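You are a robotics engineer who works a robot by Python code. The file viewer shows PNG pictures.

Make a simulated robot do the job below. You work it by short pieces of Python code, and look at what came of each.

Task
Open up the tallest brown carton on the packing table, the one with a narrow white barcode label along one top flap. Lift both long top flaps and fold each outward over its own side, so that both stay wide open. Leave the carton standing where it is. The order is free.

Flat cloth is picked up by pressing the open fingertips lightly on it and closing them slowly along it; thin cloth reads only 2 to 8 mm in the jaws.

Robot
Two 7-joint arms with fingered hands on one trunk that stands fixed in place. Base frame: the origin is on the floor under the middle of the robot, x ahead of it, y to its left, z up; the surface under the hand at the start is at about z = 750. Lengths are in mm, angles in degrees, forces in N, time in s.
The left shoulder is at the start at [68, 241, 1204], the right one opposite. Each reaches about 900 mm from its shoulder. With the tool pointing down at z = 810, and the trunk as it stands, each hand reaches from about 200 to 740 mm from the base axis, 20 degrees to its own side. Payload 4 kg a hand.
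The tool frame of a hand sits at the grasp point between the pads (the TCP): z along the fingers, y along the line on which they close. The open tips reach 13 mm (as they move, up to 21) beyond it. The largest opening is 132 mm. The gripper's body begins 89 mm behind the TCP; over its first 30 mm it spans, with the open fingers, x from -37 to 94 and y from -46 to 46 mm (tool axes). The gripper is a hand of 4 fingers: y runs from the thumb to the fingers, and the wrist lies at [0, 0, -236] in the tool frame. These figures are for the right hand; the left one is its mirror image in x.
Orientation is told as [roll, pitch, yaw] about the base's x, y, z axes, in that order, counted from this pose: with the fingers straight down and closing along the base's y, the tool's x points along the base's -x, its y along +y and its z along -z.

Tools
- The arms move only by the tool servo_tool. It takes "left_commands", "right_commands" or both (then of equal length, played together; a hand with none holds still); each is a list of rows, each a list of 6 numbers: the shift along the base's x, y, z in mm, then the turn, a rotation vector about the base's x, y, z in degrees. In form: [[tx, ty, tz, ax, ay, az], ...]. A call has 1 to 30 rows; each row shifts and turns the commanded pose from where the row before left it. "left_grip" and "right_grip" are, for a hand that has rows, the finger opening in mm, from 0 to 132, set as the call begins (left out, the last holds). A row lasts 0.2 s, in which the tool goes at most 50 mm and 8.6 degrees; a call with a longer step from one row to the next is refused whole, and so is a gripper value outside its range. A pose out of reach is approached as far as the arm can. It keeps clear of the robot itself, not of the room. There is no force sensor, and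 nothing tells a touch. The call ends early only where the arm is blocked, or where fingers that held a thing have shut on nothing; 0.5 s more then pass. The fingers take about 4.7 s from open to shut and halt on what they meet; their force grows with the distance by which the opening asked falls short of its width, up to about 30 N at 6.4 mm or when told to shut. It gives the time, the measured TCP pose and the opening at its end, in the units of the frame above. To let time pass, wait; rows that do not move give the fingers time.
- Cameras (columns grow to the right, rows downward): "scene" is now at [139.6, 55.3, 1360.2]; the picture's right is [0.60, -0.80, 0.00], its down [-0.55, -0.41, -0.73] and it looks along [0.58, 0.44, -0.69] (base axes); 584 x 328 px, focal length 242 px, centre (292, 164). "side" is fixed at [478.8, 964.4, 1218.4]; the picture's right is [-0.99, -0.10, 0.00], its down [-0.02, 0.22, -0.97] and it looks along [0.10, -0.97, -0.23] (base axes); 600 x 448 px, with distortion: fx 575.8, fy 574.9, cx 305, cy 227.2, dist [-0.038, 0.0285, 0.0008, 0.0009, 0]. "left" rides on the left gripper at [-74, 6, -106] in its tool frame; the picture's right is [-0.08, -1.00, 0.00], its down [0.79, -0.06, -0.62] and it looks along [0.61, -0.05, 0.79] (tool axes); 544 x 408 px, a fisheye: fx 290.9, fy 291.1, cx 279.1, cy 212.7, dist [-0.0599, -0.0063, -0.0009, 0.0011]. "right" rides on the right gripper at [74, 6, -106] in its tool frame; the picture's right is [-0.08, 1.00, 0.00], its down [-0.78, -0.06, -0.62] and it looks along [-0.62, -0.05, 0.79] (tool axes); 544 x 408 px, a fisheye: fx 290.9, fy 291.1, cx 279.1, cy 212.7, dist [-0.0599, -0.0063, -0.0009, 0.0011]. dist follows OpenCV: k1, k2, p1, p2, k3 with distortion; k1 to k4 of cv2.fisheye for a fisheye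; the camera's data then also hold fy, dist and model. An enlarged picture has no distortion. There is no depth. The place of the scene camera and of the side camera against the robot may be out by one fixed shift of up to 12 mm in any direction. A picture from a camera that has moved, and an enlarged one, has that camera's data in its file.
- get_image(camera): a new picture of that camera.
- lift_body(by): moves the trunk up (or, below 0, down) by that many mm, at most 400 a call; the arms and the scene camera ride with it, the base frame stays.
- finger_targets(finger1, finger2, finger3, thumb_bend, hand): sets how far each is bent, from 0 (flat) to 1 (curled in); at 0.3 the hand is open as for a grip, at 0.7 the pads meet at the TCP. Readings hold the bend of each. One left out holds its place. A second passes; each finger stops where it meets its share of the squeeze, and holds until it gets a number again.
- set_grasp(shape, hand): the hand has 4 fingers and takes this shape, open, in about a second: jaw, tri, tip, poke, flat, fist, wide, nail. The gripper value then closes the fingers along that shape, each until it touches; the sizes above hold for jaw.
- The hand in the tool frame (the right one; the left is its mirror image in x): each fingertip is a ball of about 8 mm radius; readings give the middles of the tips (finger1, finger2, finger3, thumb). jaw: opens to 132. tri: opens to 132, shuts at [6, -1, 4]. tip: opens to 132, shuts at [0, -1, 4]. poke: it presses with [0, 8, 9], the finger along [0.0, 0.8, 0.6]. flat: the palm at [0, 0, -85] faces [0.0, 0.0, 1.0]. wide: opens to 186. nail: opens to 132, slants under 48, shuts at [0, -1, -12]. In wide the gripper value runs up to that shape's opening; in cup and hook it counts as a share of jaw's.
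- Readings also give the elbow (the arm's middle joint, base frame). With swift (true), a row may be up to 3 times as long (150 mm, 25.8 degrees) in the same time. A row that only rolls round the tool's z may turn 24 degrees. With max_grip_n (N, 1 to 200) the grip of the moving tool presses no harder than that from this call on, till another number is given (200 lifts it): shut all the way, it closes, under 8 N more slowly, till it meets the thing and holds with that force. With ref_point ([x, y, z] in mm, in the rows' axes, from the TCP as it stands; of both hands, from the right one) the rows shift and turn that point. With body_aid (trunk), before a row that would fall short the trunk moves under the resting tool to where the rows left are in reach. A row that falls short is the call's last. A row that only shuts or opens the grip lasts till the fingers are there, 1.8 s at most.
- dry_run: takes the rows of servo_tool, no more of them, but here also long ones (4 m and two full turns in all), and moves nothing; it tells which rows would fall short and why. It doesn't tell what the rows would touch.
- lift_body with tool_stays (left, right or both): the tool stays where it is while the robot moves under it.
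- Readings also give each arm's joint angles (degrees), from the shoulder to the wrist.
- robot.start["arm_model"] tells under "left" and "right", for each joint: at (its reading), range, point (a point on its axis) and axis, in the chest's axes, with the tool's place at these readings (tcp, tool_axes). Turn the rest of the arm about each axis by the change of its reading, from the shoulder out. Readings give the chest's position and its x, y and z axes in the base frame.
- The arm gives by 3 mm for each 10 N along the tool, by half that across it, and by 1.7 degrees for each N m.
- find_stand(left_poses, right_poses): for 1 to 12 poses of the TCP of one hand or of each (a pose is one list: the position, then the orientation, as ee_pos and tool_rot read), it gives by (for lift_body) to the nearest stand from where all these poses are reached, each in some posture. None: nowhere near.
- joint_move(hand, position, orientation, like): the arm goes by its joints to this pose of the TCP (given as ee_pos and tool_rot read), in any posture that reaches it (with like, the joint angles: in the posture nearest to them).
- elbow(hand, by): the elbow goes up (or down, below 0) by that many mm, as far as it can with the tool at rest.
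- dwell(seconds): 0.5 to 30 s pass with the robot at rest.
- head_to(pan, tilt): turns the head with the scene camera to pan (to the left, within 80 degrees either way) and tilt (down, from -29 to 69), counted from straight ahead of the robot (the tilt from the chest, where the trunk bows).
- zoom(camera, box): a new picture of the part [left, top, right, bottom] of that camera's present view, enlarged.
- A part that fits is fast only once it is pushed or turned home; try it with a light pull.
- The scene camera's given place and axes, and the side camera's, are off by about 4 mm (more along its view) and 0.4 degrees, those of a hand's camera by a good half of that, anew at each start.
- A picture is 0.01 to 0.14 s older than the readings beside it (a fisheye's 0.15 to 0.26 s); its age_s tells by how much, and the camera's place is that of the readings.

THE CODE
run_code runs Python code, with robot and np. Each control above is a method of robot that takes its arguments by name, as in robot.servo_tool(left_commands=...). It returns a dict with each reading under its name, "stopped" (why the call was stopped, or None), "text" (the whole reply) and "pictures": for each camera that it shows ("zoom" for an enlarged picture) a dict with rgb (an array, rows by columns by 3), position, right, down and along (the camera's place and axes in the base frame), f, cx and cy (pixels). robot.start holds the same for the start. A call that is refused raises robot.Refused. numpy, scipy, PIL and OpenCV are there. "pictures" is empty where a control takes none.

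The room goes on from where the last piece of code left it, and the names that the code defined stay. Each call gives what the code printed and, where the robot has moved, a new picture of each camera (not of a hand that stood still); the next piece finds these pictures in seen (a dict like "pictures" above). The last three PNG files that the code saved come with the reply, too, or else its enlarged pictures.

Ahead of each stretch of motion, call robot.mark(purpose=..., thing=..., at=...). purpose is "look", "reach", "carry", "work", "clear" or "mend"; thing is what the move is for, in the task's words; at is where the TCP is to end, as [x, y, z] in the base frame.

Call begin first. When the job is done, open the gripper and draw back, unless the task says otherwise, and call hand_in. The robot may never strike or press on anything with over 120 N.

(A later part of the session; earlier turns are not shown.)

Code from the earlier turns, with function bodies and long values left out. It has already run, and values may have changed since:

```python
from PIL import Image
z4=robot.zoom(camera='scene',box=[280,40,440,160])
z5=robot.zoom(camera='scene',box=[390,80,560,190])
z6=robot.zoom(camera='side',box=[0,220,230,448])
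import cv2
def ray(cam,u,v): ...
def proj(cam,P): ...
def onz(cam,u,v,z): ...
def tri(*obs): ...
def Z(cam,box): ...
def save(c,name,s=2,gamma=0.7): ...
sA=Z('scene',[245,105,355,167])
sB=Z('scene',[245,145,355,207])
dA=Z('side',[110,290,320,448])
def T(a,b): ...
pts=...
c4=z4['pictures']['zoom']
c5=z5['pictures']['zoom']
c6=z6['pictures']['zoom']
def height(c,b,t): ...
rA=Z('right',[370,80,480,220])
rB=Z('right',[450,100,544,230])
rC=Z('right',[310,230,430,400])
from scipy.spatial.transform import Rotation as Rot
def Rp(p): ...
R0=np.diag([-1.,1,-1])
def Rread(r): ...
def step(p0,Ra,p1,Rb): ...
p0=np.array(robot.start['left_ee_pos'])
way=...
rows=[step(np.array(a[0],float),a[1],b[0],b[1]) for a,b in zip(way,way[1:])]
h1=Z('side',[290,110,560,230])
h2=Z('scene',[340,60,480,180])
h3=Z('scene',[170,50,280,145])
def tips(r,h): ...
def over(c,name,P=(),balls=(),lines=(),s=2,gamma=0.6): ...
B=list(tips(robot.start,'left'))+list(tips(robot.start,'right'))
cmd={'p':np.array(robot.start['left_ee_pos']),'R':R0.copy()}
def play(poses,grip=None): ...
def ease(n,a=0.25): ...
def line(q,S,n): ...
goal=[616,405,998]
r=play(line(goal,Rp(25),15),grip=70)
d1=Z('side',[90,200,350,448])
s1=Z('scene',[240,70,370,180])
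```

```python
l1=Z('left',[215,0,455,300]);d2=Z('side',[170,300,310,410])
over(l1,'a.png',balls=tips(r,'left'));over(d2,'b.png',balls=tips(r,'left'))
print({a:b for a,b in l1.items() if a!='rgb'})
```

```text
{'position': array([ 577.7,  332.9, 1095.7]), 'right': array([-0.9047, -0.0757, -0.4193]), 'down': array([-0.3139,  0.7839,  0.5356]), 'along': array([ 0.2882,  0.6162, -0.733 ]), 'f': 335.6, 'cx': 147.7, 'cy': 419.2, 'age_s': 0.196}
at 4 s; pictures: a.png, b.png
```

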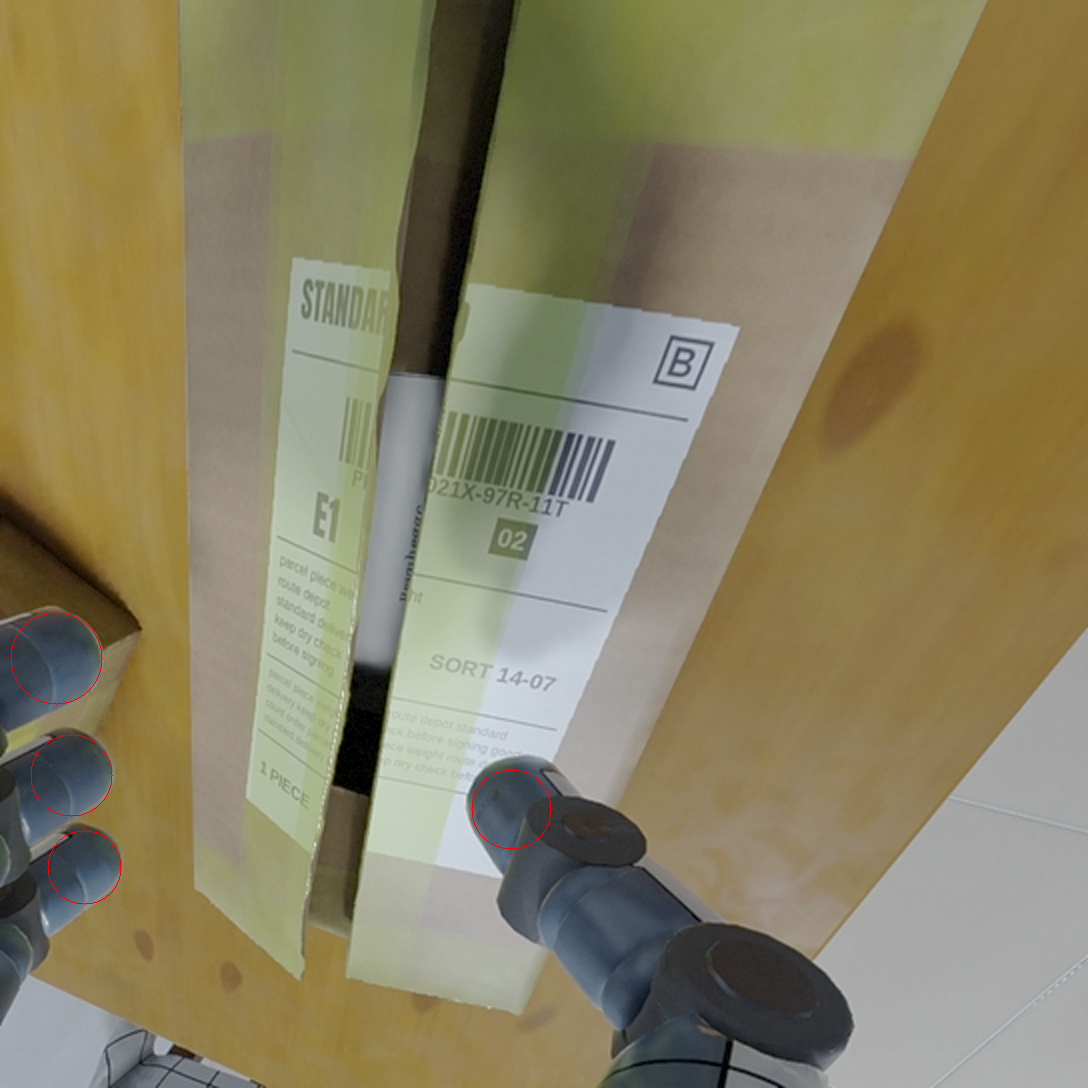

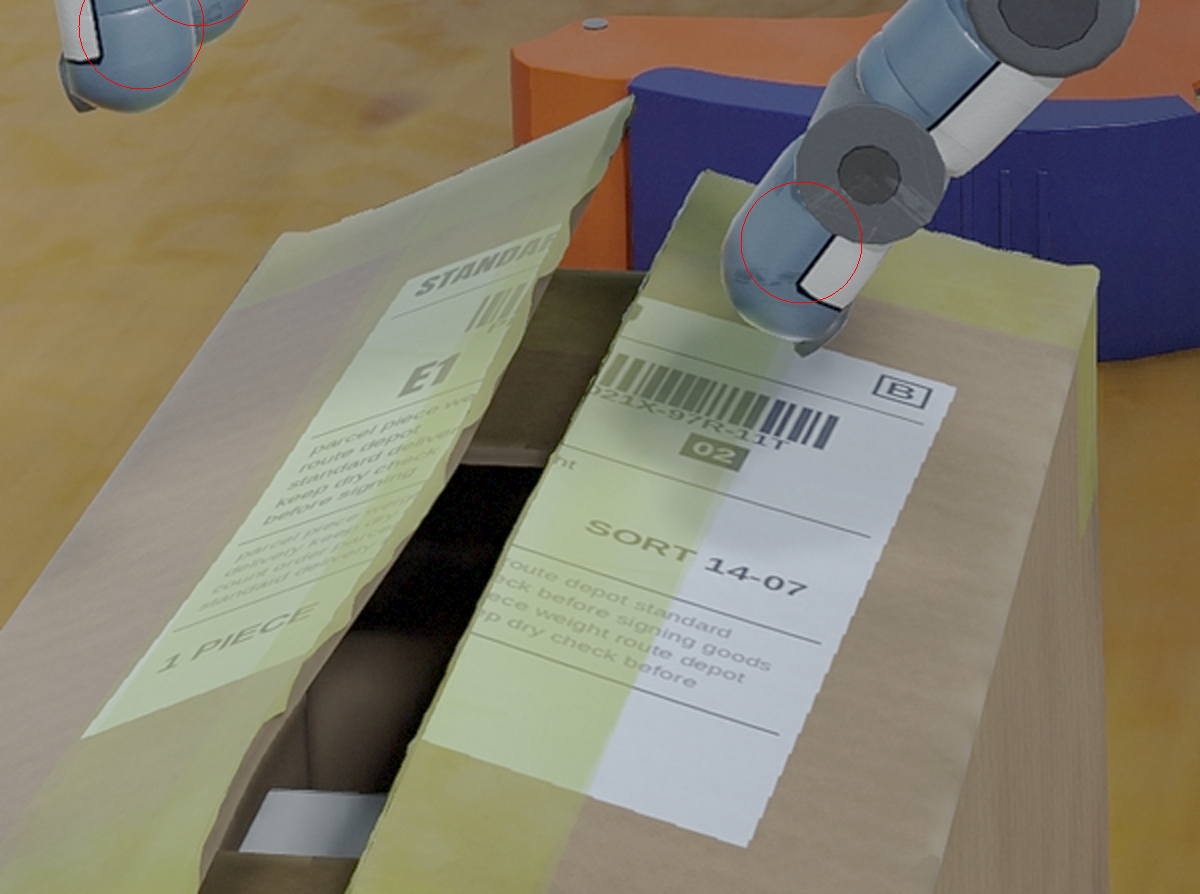

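```python
def ony(cam,u,v,y):
    o,d=ray(cam,u,v);return (o+d*(y-o[1])/d[1]).round(1)
for k,(a,b) in {'label a':((739,326),(956,387)),'label c':((246,797),(81,738)),'label d':((293,257),(408,278)),'near edge0':((467,284),(641,297)),'near edge1':((411,575),(562,444)),'near edge2':((392,698),(512,545)),'near edge3':((365,851),(424,740)),'far edge0':((390,270),(560,225)),'far edge3':((310,850),(312,652)),'innerR':((420,374),(520,464))}.items():
    print(k,tri((l1,a[0]/2,a[1]/2),(d2,b[0]/2,b[1]/2)))
for k,a in {'near tip L':(347,977),'far tip L':(302,979),'far hinge L':(196,888)}.items():
    b=pts[k][1];print(k,tri((l1,a[0]/2,a[1]/2),(dA,b[0]/2,b[1]/2)))
print('thumb ball',ony(d2,787/2,276/2,407.4),'nail',ony(d2,802/2,357/2,407.4),'j',ony(d2,869/2,174/2,417),ony(d1,872/2,357/2,418))
print('finger',ony(d1,468/2,379/2,430),ony(d1,443/2,315/2,440),ony(d1,477/2,206/2,440),ony(d1,632/2,112/2,435))
print('near hinge',onz(l1,985/2,0,920),onz(l1,620/2,805/2,920),onz(l1,520/2,1014/2,920),ony(d2,1099/2,267/2,281),'far',ony(d2,280/2,234/2,281),onz(l1,180/2,0,920))
```

```text
label a (array([569.6, 329. , 920.7]), [0.5, 0.5])
label c (array([660.9, 461.2, 931. ]), [0.6, 0.6])
label d (array([654.6, 324.3, 932.3]), [0.1, 0.1])
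near edge0 (array([618.2, 326.4, 931.7]), [0.0, 0.0])
near edge1 (array([618.4, 380.1, 933.4]), [0.2, 0.2])
near edge2 (array([617.7, 411.8, 934. ]), [0.1, 0.1])
near edge3 (array([616.9, 463.8, 934.5]), [0.5, 0.5])
far edge0 (array([630.3, 325.7, 942.5]), [0.1, 0.1])
far edge3 (array([631.1, 462.1, 944.7]), [0.8, 0.8])
innerR (array([632.1, 342.4, 911.1]), [1.6, 1.6])
near tip L (array([615.9, 526.2, 931.7]), [0.3, 0.3])
far tip L (array([630. , 525.4, 941.2]), [0.4, 0.4])
far hinge L (array([689. , 525.3, 918. ]), [0.9, 0.9])
thumb ball [581.  407.4 972. ] nail [579.2 407.4 960.6] j [568.4 417.  990.7] [ 545.2  418.  1015.8]
finger [ 659.3  430.  1009.3] [ 662.1  440.  1031.7] [ 650.9  440.  1063.4] [ 608.2  435.  1089.6]
near hinge [553.81019376 290.6482453  920.        ] [553.29134712 431.58798997 920.        ] [554.53698323 523.64212128 920.        ] [553.9 281.  919.8] far [687.4 281.  919.6] [688.12465886 286.66615012 920.        ]
at 4 s; pictures: none, as the robot has not moved
```

```python
from scipy.interpolate import PchipInterpolator
print('other carton corner',onz(l1,70,315,750))
TH=np.array([0,-43.5,6.5]);Y=405
bias=np.array(r['left_ee_pos'])-cmd['p'];bias[1]=0
def tp(x,z,pitch,off=None):
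    off=TH if off is None else off
    R=Rp(pitch);return (np.array([x,Y,z])-R@off-bias,R)
HF=np.array([687.5,918.5]);HN=np.array([554.5,918.5])
def af(phi,rho=47): return HF+rho*np.array([-np.cos(np.radians(phi)),np.sin(np.radians(phi))])
P=[tp(583,970,28),tp(590,960,34),tp(599,950,40),tp(608,941.5,44),tp(615,936,45),tp(621,931.5,45),tp(628,927.5,45),tp(635,925,45),tp(640,927,45)]
P+=[tp(*af(f),pt) for f,pt in [(19,45),(29,44),(40,43),(51,42),(62,40)]]
robot.mark(purpose='work',thing='far long top flap of the tallest carton',at=P[-1][0].round().tolist())
r=play(P)
def box_lines():
    c=[[554,281],[688,281],[689,525],[554.5,525]]
    L=[]
    for i in range(4):
        L.append((c[i]+[919],c[(i+1)%4]+[919]));L.append((c[i]+[919],c[i]+[750]))
    return L
def look():
    global d1,s1
    d1=Z('side',[40,200,372,448]);s1=Z('scene',[225,85,385,210])
    over(d1,'a.png',balls=tips(r,'left'),lines=box_lines());over(s1,'b.png',P=[[567,520,750],[565.2,275.9,750],[699.1,275.2,750]])
look()
```

```text
other carton corner [834.15643928 501.10668768 750.        ]
stopped None t 6.7 cmd [693.1 405.  992.4] pos [692.3, 407.0, 991.6] [39.9, -0.1, -90.1] w 70.1 [0.49, 0.49, 0.49, 0.48] [[-23.6, 42.5, 4.8], [0.1, 42.7, 5.0], [23.6, 42.9, 5.0], [-0.2, -44.7, 4.1]] [137.5, 25.7, -1.6, 92.0, 3.4, -1.3, -29.3]
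[[ 727.9  383.4 1015.2]
 [ 728.3  407.1 1015.2]
 [ 728.5  430.6 1015.2]
 [ 660.6  406.8  959.8]]
at 7 s; pictures: scene, left, side, a.png, b.png
```

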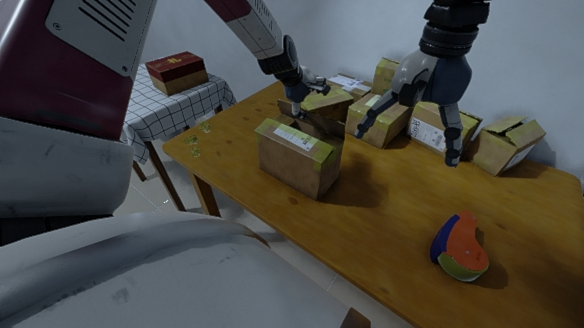

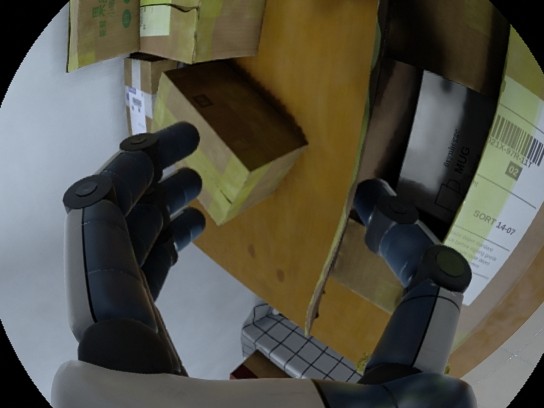

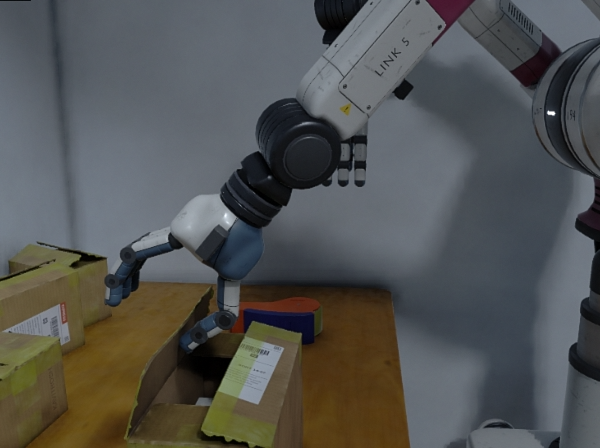

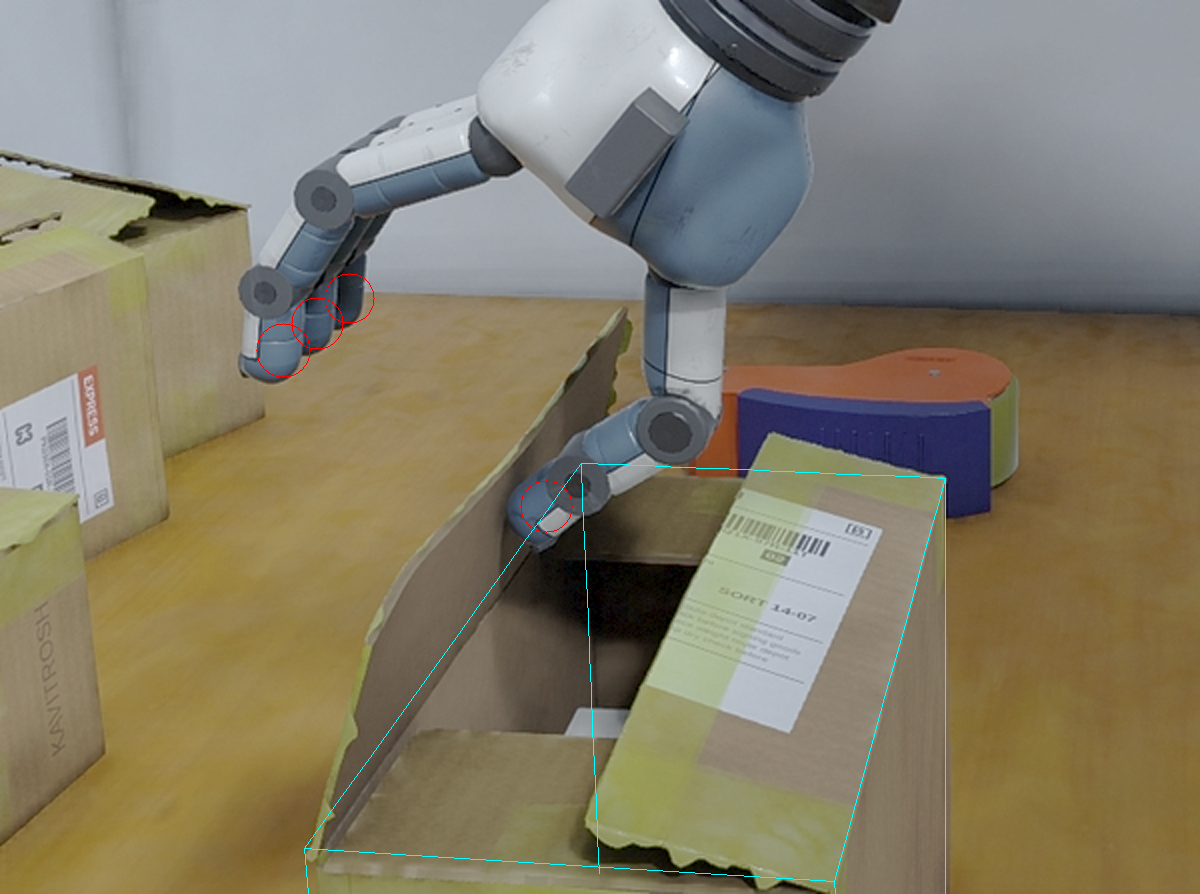

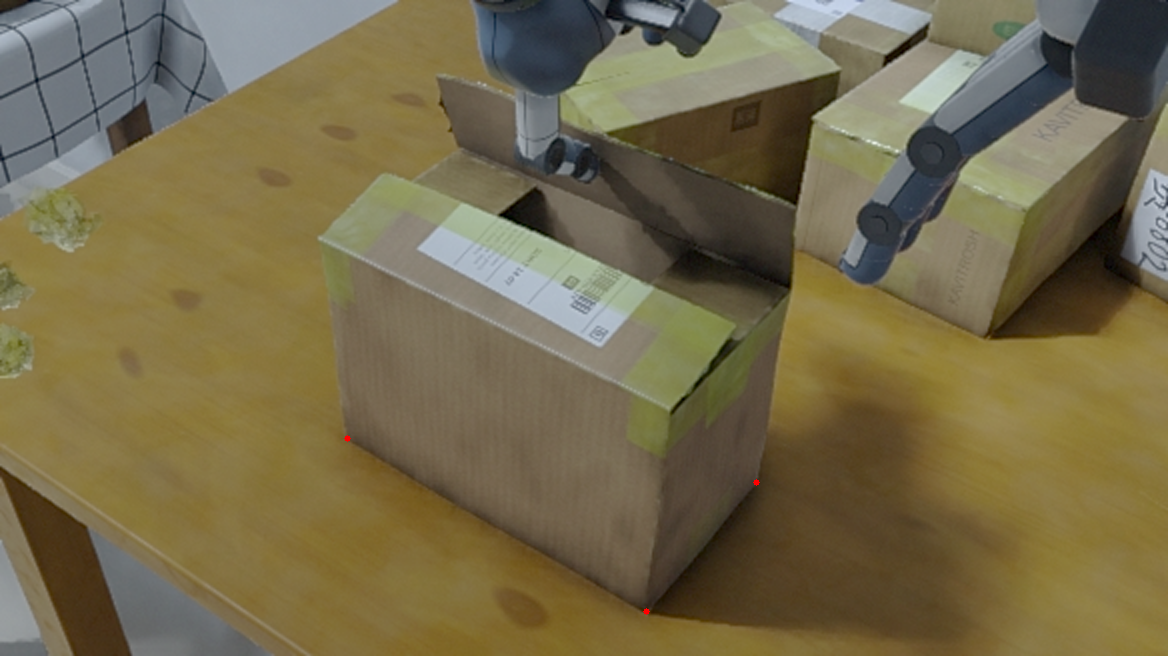

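```python
P=[tp(*af(f,48),pt) for f,pt in [(71,39),(84,37),(98,34),(112,31),(126,28),(140,25),(153,22),(163,20)]]
robot.mark(purpose='work',thing='far long top flap of the tallest carton',at=P[-1][0].round().tolist())
r=play(P)
look()
```

```text
stopped None t 8.8 cmd [770.6 405.  953. ] pos [770.3, 406.1, 955.7] [19.7, -0.1, -90.3] w 67.9 [0.49, 0.49, 0.49, 0.5] [[-23.6, 42.5, 4.8], [0.1, 42.7, 5.0], [23.6, 42.9, 5.0], [0.3, -42.7, 2.7]] [110.2, 14.5, -3.7, 37.5, 6.4, -49.2, -18.6]
[[811.8 382.3 965.5]
 [812.2 406.  965.4]
 [812.5 429.5 965.4]
 [731.  406.6 938.8]]
at 9 s; pictures: scene, left, side, a.png, b.png
```

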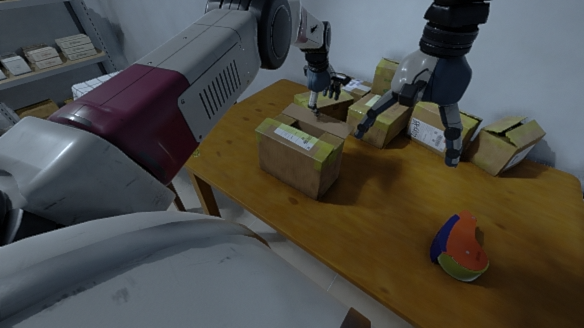

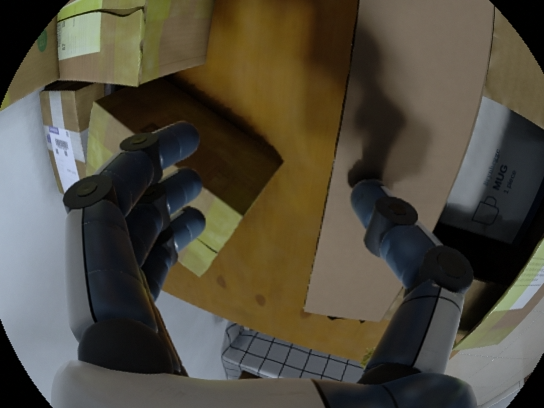

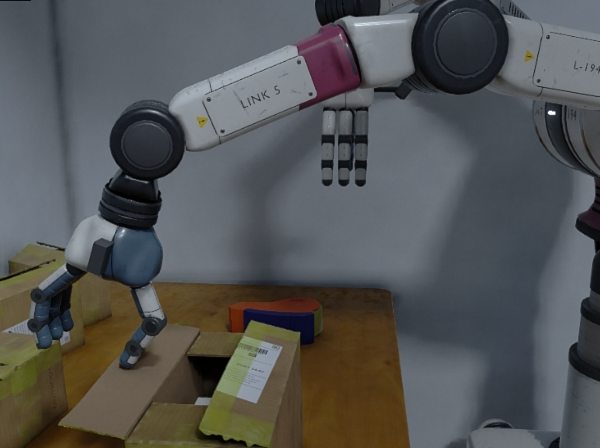

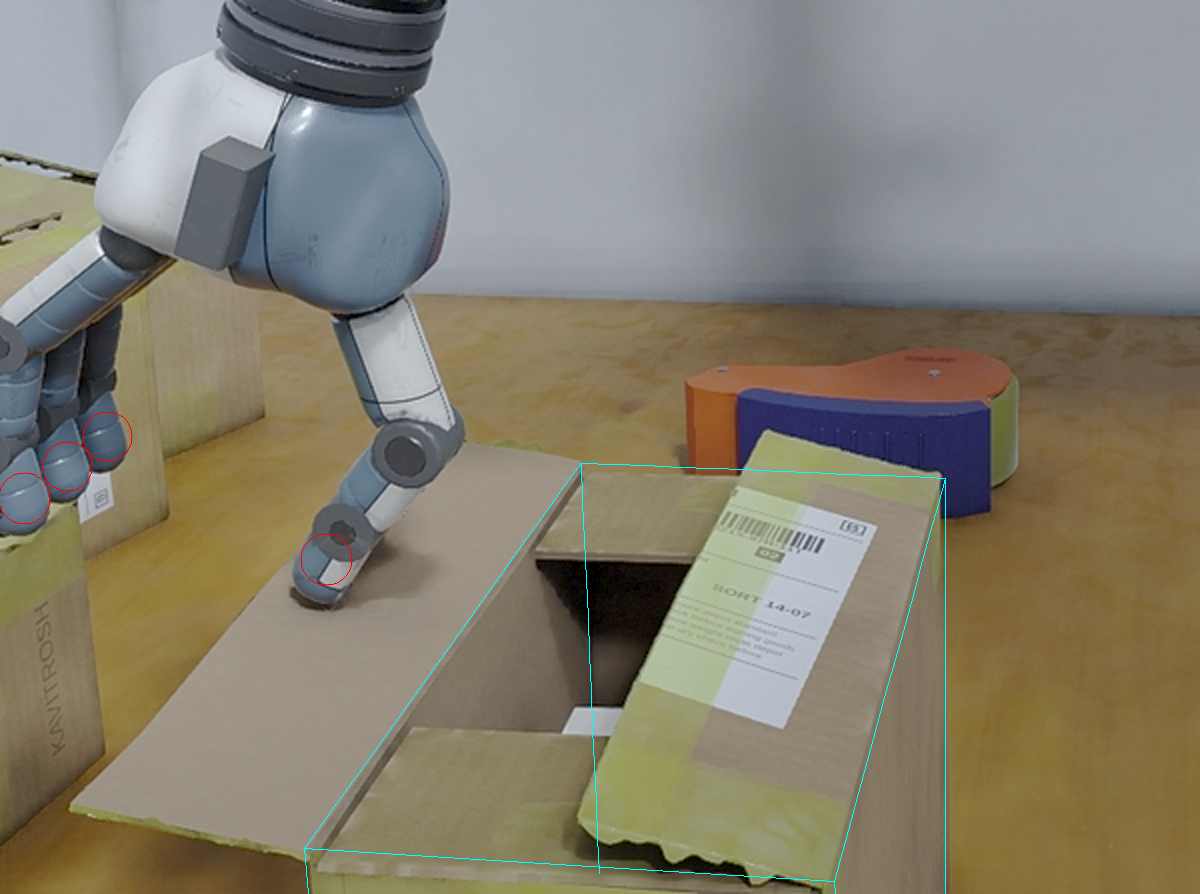

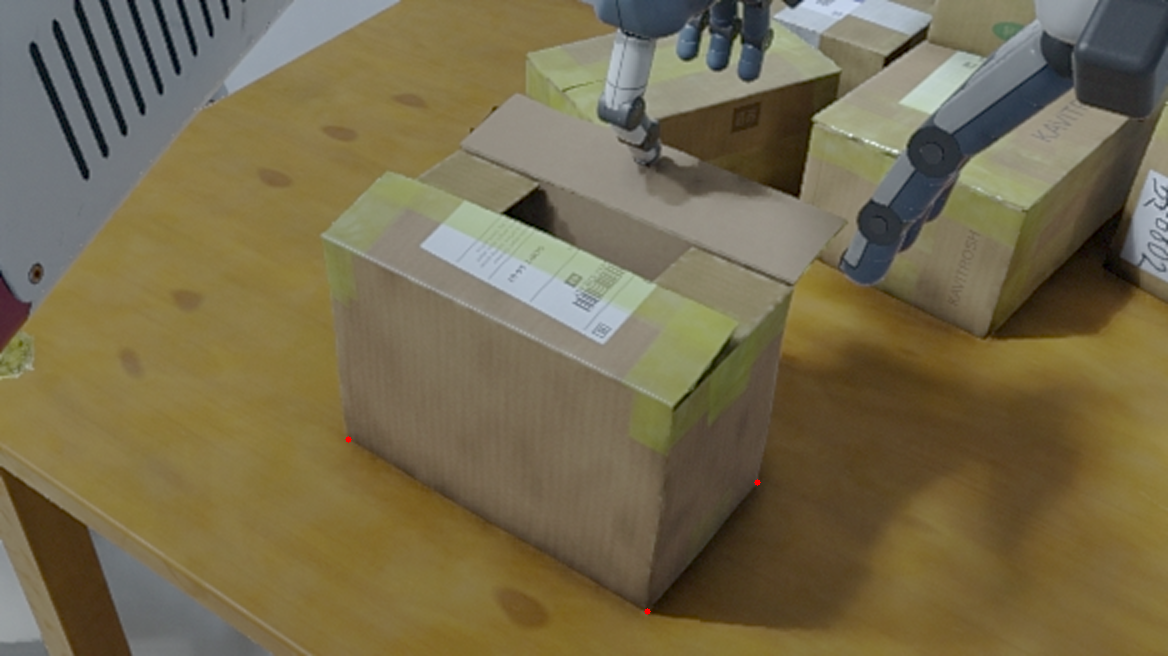

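```python
P=[tp(*af(f,48),pt) for f,pt in [(170,20),(180,20),(190,20),(197,20)]]
robot.mark(purpose='work',thing='far long top flap of the tallest carton',at=P[-1][0].round().tolist())
r=play(P)
look()
```

```text
stopped None t 10.1 cmd [770.6 405.  925. ] pos [773.1, 407.5, 941.3] [20.4, 0.2, -90.3] w 57.3 [0.49, 0.49, 0.49, 0.56] [[-23.6, 42.5, 4.8], [0.1, 42.7, 5.0], [23.6, 42.9, 5.0], [0.2, -26.9, 1.5]] [107.7, 14.5, -3.3, 35.6, 6.6, -48.1, -18.8]
[[814.5 383.6 951.5]
 [814.9 407.3 951.5]
 [815.2 430.8 951.6]
 [748.4 407.9 930.5]]
at 11 s; pictures: scene, left, side, a.png, b.png
```

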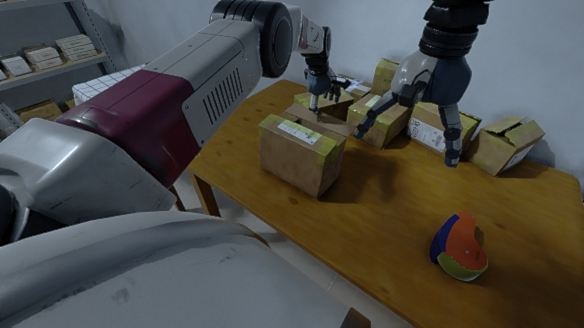

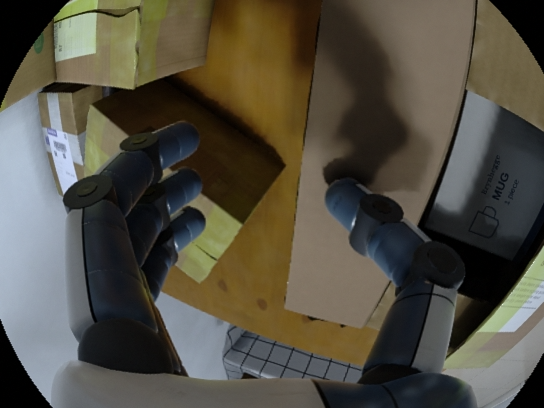

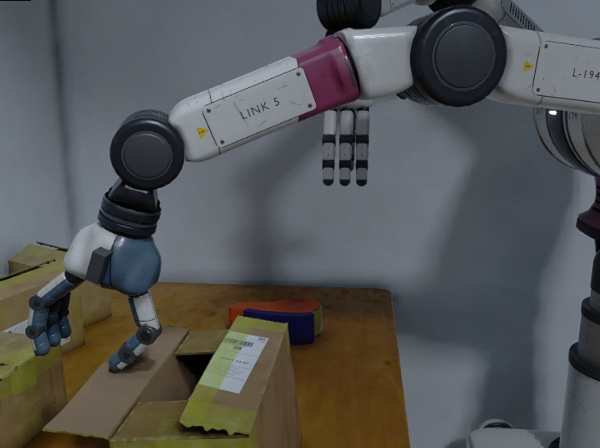

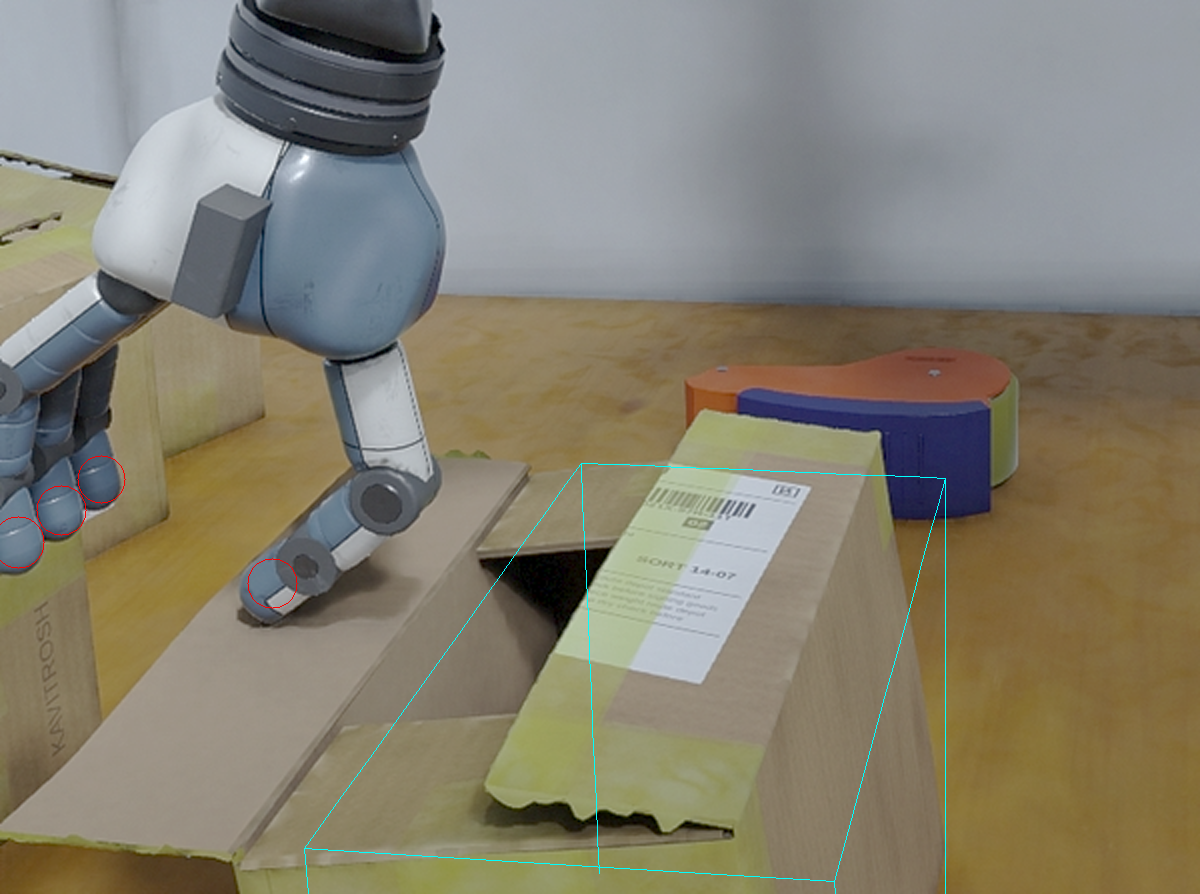

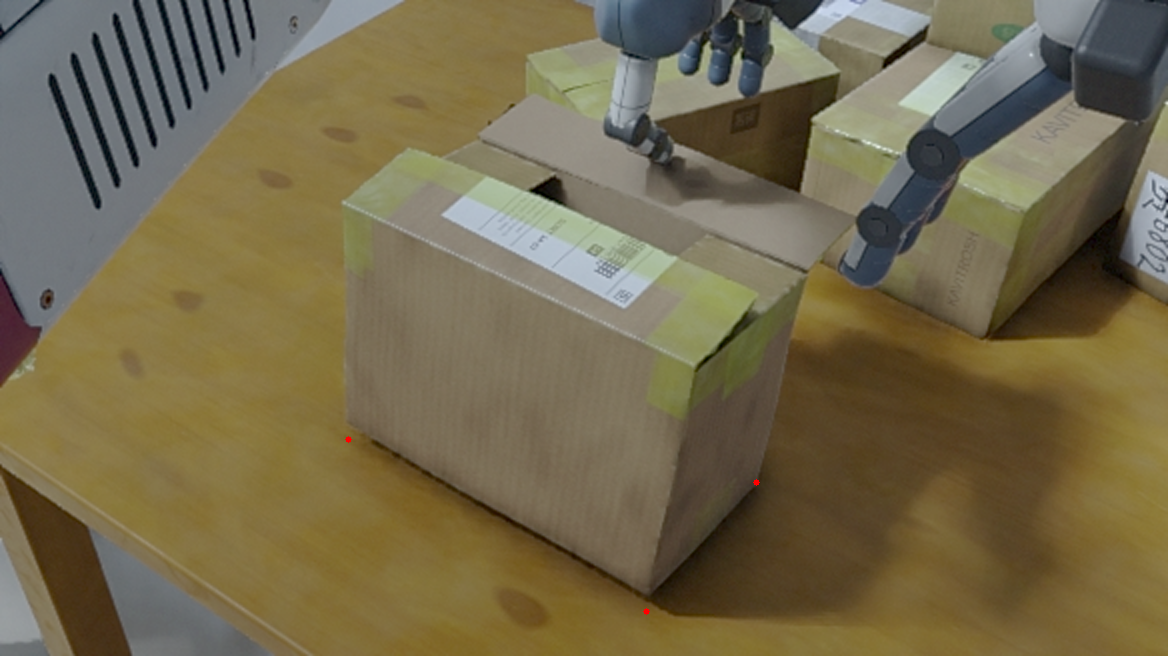

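```python
P=[tp(*af(f,rho),pt) for f,rho,pt in [(189,48,20),(180,48,20),(172,48,20),(164,48,20),(157,48,20),(148,48,20),(135,50,20),(118,54,19),(100,60,17),(86,66,15)]]
robot.mark(purpose='mend',thing='the tallest carton',at=P[-1][0].round().tolist())
r=play(P)
look()
```

```text
stopped None t 13.4 cmd [ 721.7  405.  1001.4] pos [721.7, 406.3, 1002.2] [15.0, 0.0, -89.9] w 71.2 [0.49, 0.49, 0.49, 0.47] [[-23.6, 42.5, 4.8], [0.1, 42.7, 5.0], [23.6, 42.9, 5.0], [0.7, -44.7, 3.4]] [123.4, 13.1, -8.6, 54.3, 6.6, -49.8, -19.0]
[[ 764.   382.8 1008.6]
 [ 764.2  406.5 1008.4]
 [ 764.4  430.  1008.5]
 [ 679.4  406.9  987.3]]
at 13 s; pictures: scene, left, side, a.png, b.png
```

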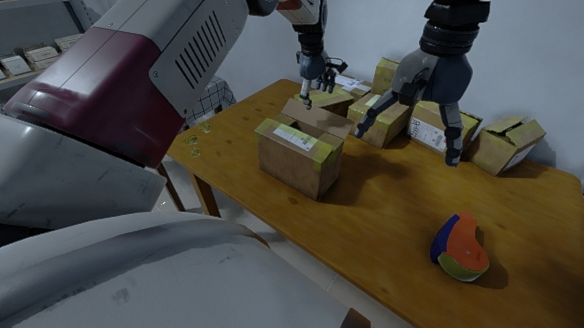

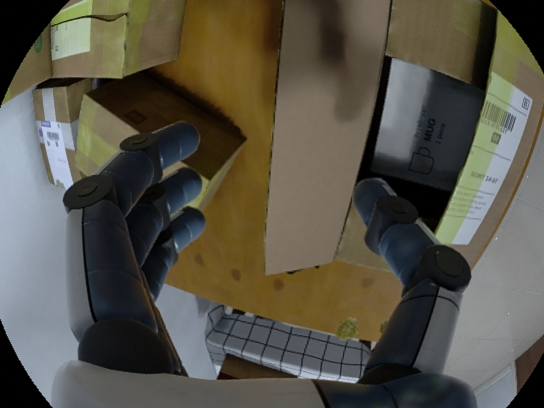

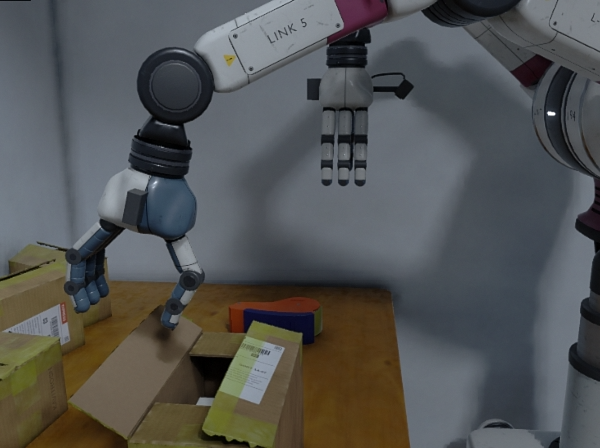

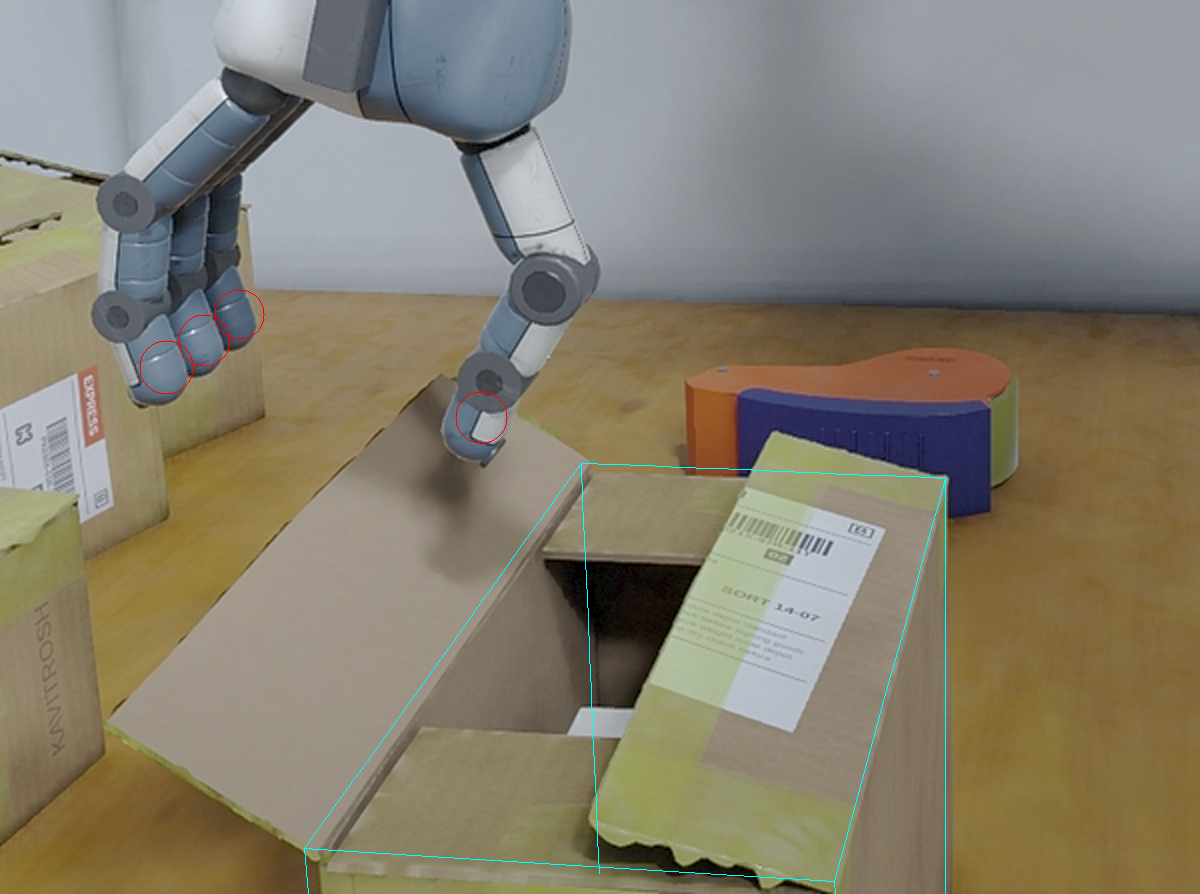

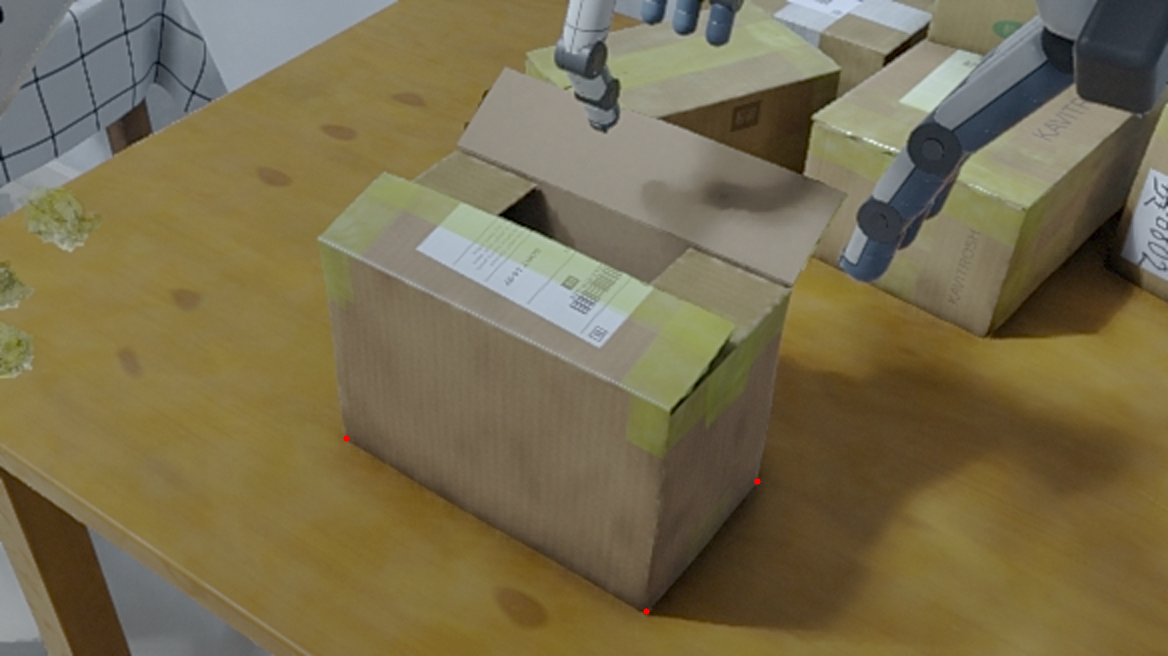

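```python
FI=np.array([0,42,6.]);bias=np.array([0.5,0,0.7])
def an(phi,rho=50): return HN+rho*np.array([np.cos(np.radians(phi)),np.sin(np.radians(phi))])
P=[tp(x,z,pt,FI) for x,z,pt in [(758,1006,14),(742,1003,11),(718,996,7),(692,985,3),(668,970,-1),(650,954,-5),(638,940,-7),(629,928,-8),(620,919,-8),(611,916,-8)]]
P+=[tp(*an(f),pt,FI) for f,pt in [(1,-8),(12,-8),(25,-8),(39,-8),(53,-7),(67,-6),(81,-5),(95,-4),(109,-3),(122,-2),(134,-1),(144,0),(151,0),(155,0)]]
robot.mark(purpose='reach',thing='near long top flap of the tallest carton',at=P[9][0].round().tolist())
r=play(P[:10])
look()
```

```text
stopped None t 15.9 cmd [569.7 405.  927.1] pos [568.7, 407.2, 927.3] [-8.1, 0.1, -90.0] w 71.0 [0.49, 0.49, 0.49, 0.47] [[-23.6, 42.5, 4.8], [0.1, 42.7, 5.0], [23.6, 42.9, 5.0], [0.7, -44.7, 3.4]] [126.3, 11.9, -12.6, 75.0, 2.4, -54.3, -18.6]
[[610.1 383.6 916.5]
 [610.3 407.3 916.3]
 [610.5 430.8 916.3]
 [524.  407.9 930.2]]
at 16 s; pictures: scene, left, side, a.png, b.png
```

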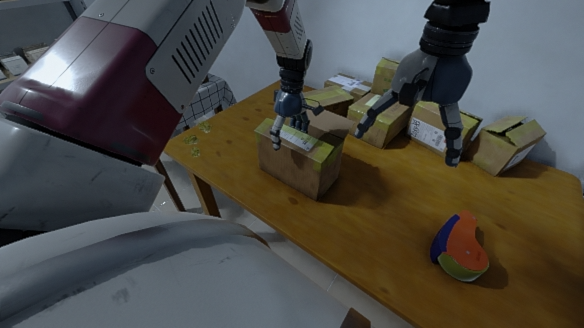

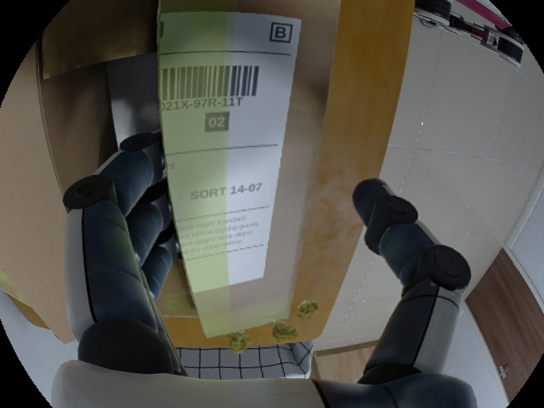

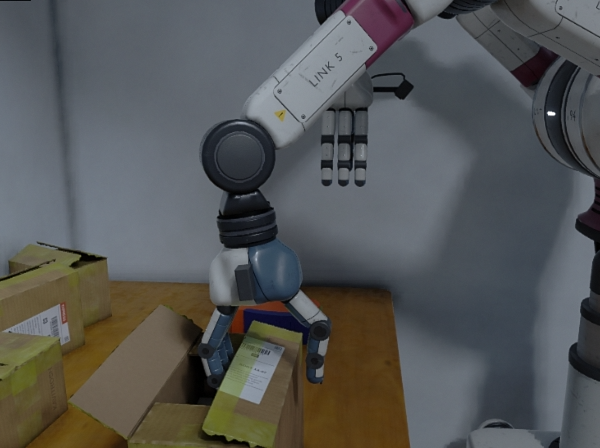

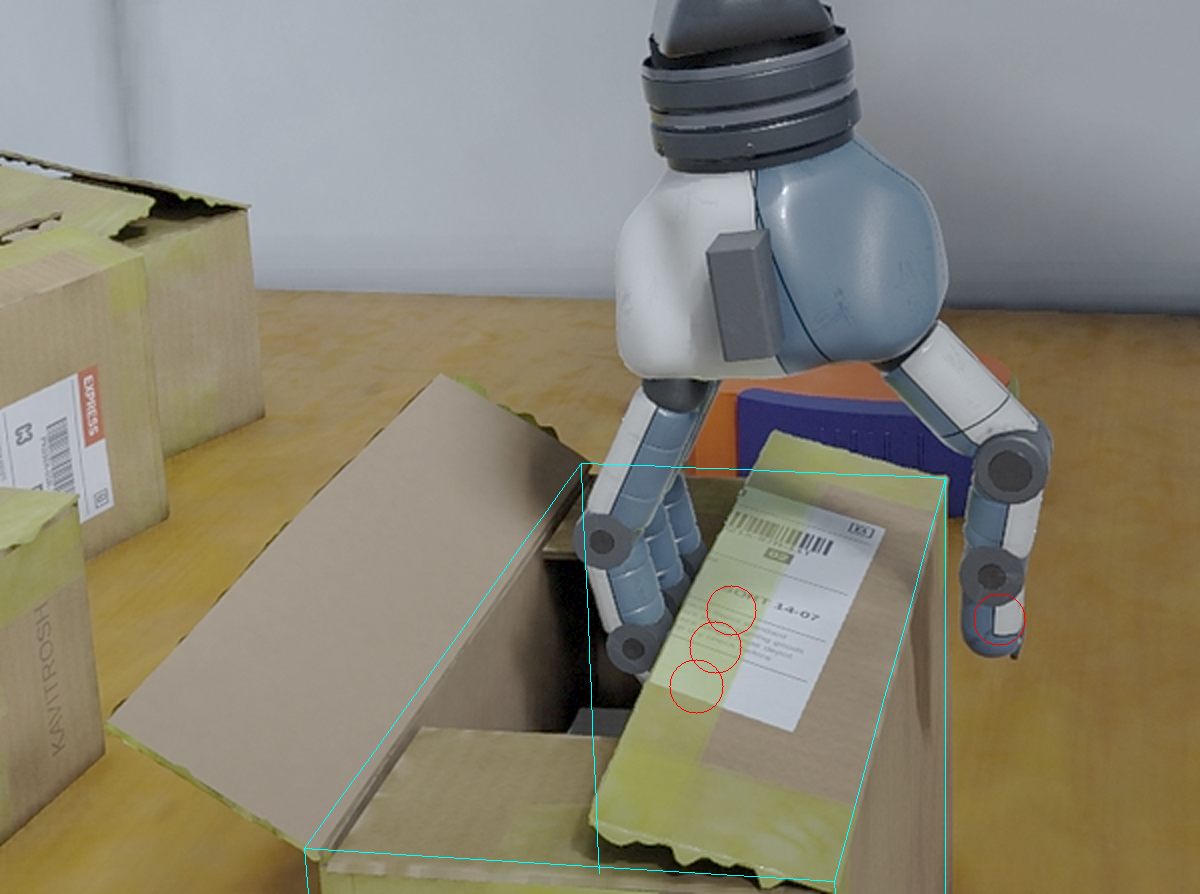

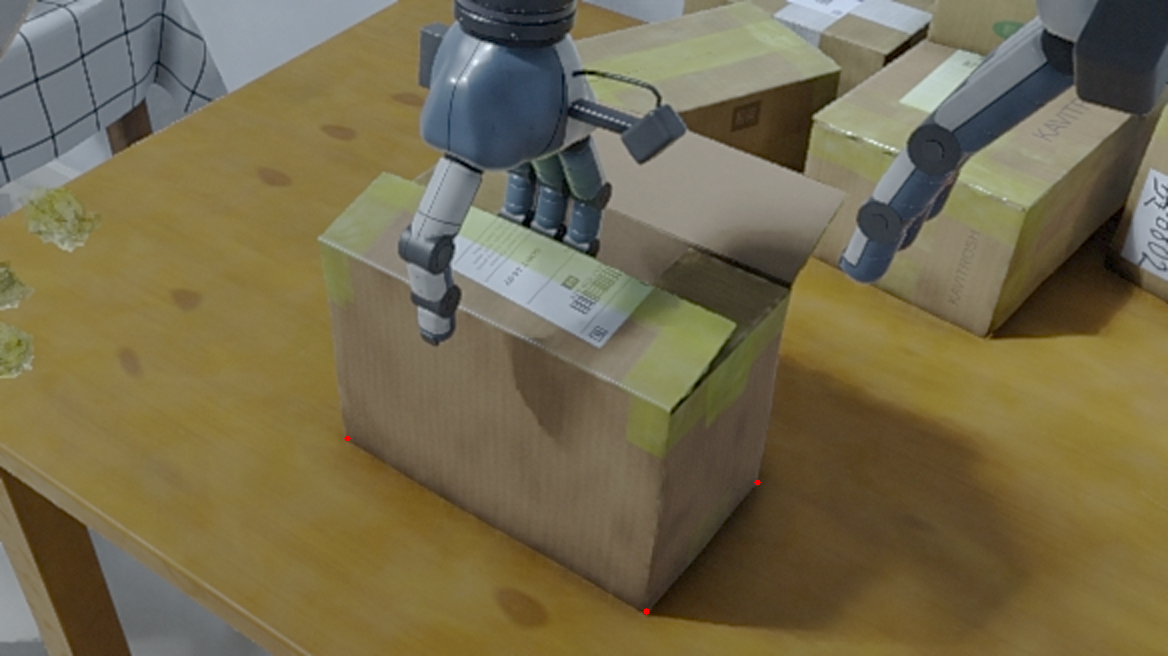

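```python
P=[tp(*an(f,rho),pt,FI) for f,rho,pt in [(4,56,-8),(13,55.5,-8),(25,54,-8),(39,52,-8),(53,50,-7),(67,50,-6),(81,50,-5),(95,50,-4),(109,50,-3),(122,50,-2),(134,50,-1),(144,50,0),(151,50,0),(156,50,0)]]
robot.mark(purpose='work',thing='near long top flap of the tallest carton',at=P[-1][0].round().tolist())
r=play(P)
def look():
    global d1,s1
    d1=Z('side',[60,200,392,448]);s1=Z('scene',[215,85,385,210])
    over(d1,'a.png',balls=tips(r,'left'),lines=box_lines());over(s1,'b.png',P=[[567,520,750],[565.2,275.9,750],[699.1,275.2,750]])
look()
```

```text
stopped None t 19.0 cmd [466.3 405.  944.1] pos [466.8, 405.6, 943.8] [-0.3, -0.1, -89.9] w 71.8 [0.49, 0.49, 0.49, 0.47] [[-23.6, 42.5, 4.8], [0.1, 42.7, 5.0], [23.6, 42.9, 5.0], [0.7, -44.7, 3.4]] [145.1, 14.7, -17.3, 109.3, 0.0, -29.7, -22.6]
[[509.3 382.1 938.8]
 [509.5 405.8 938.6]
 [509.6 429.3 938.5]
 [422.1 406.2 940.6]]
at 19 s; pictures: scene, left, side, a.png, b.png
```

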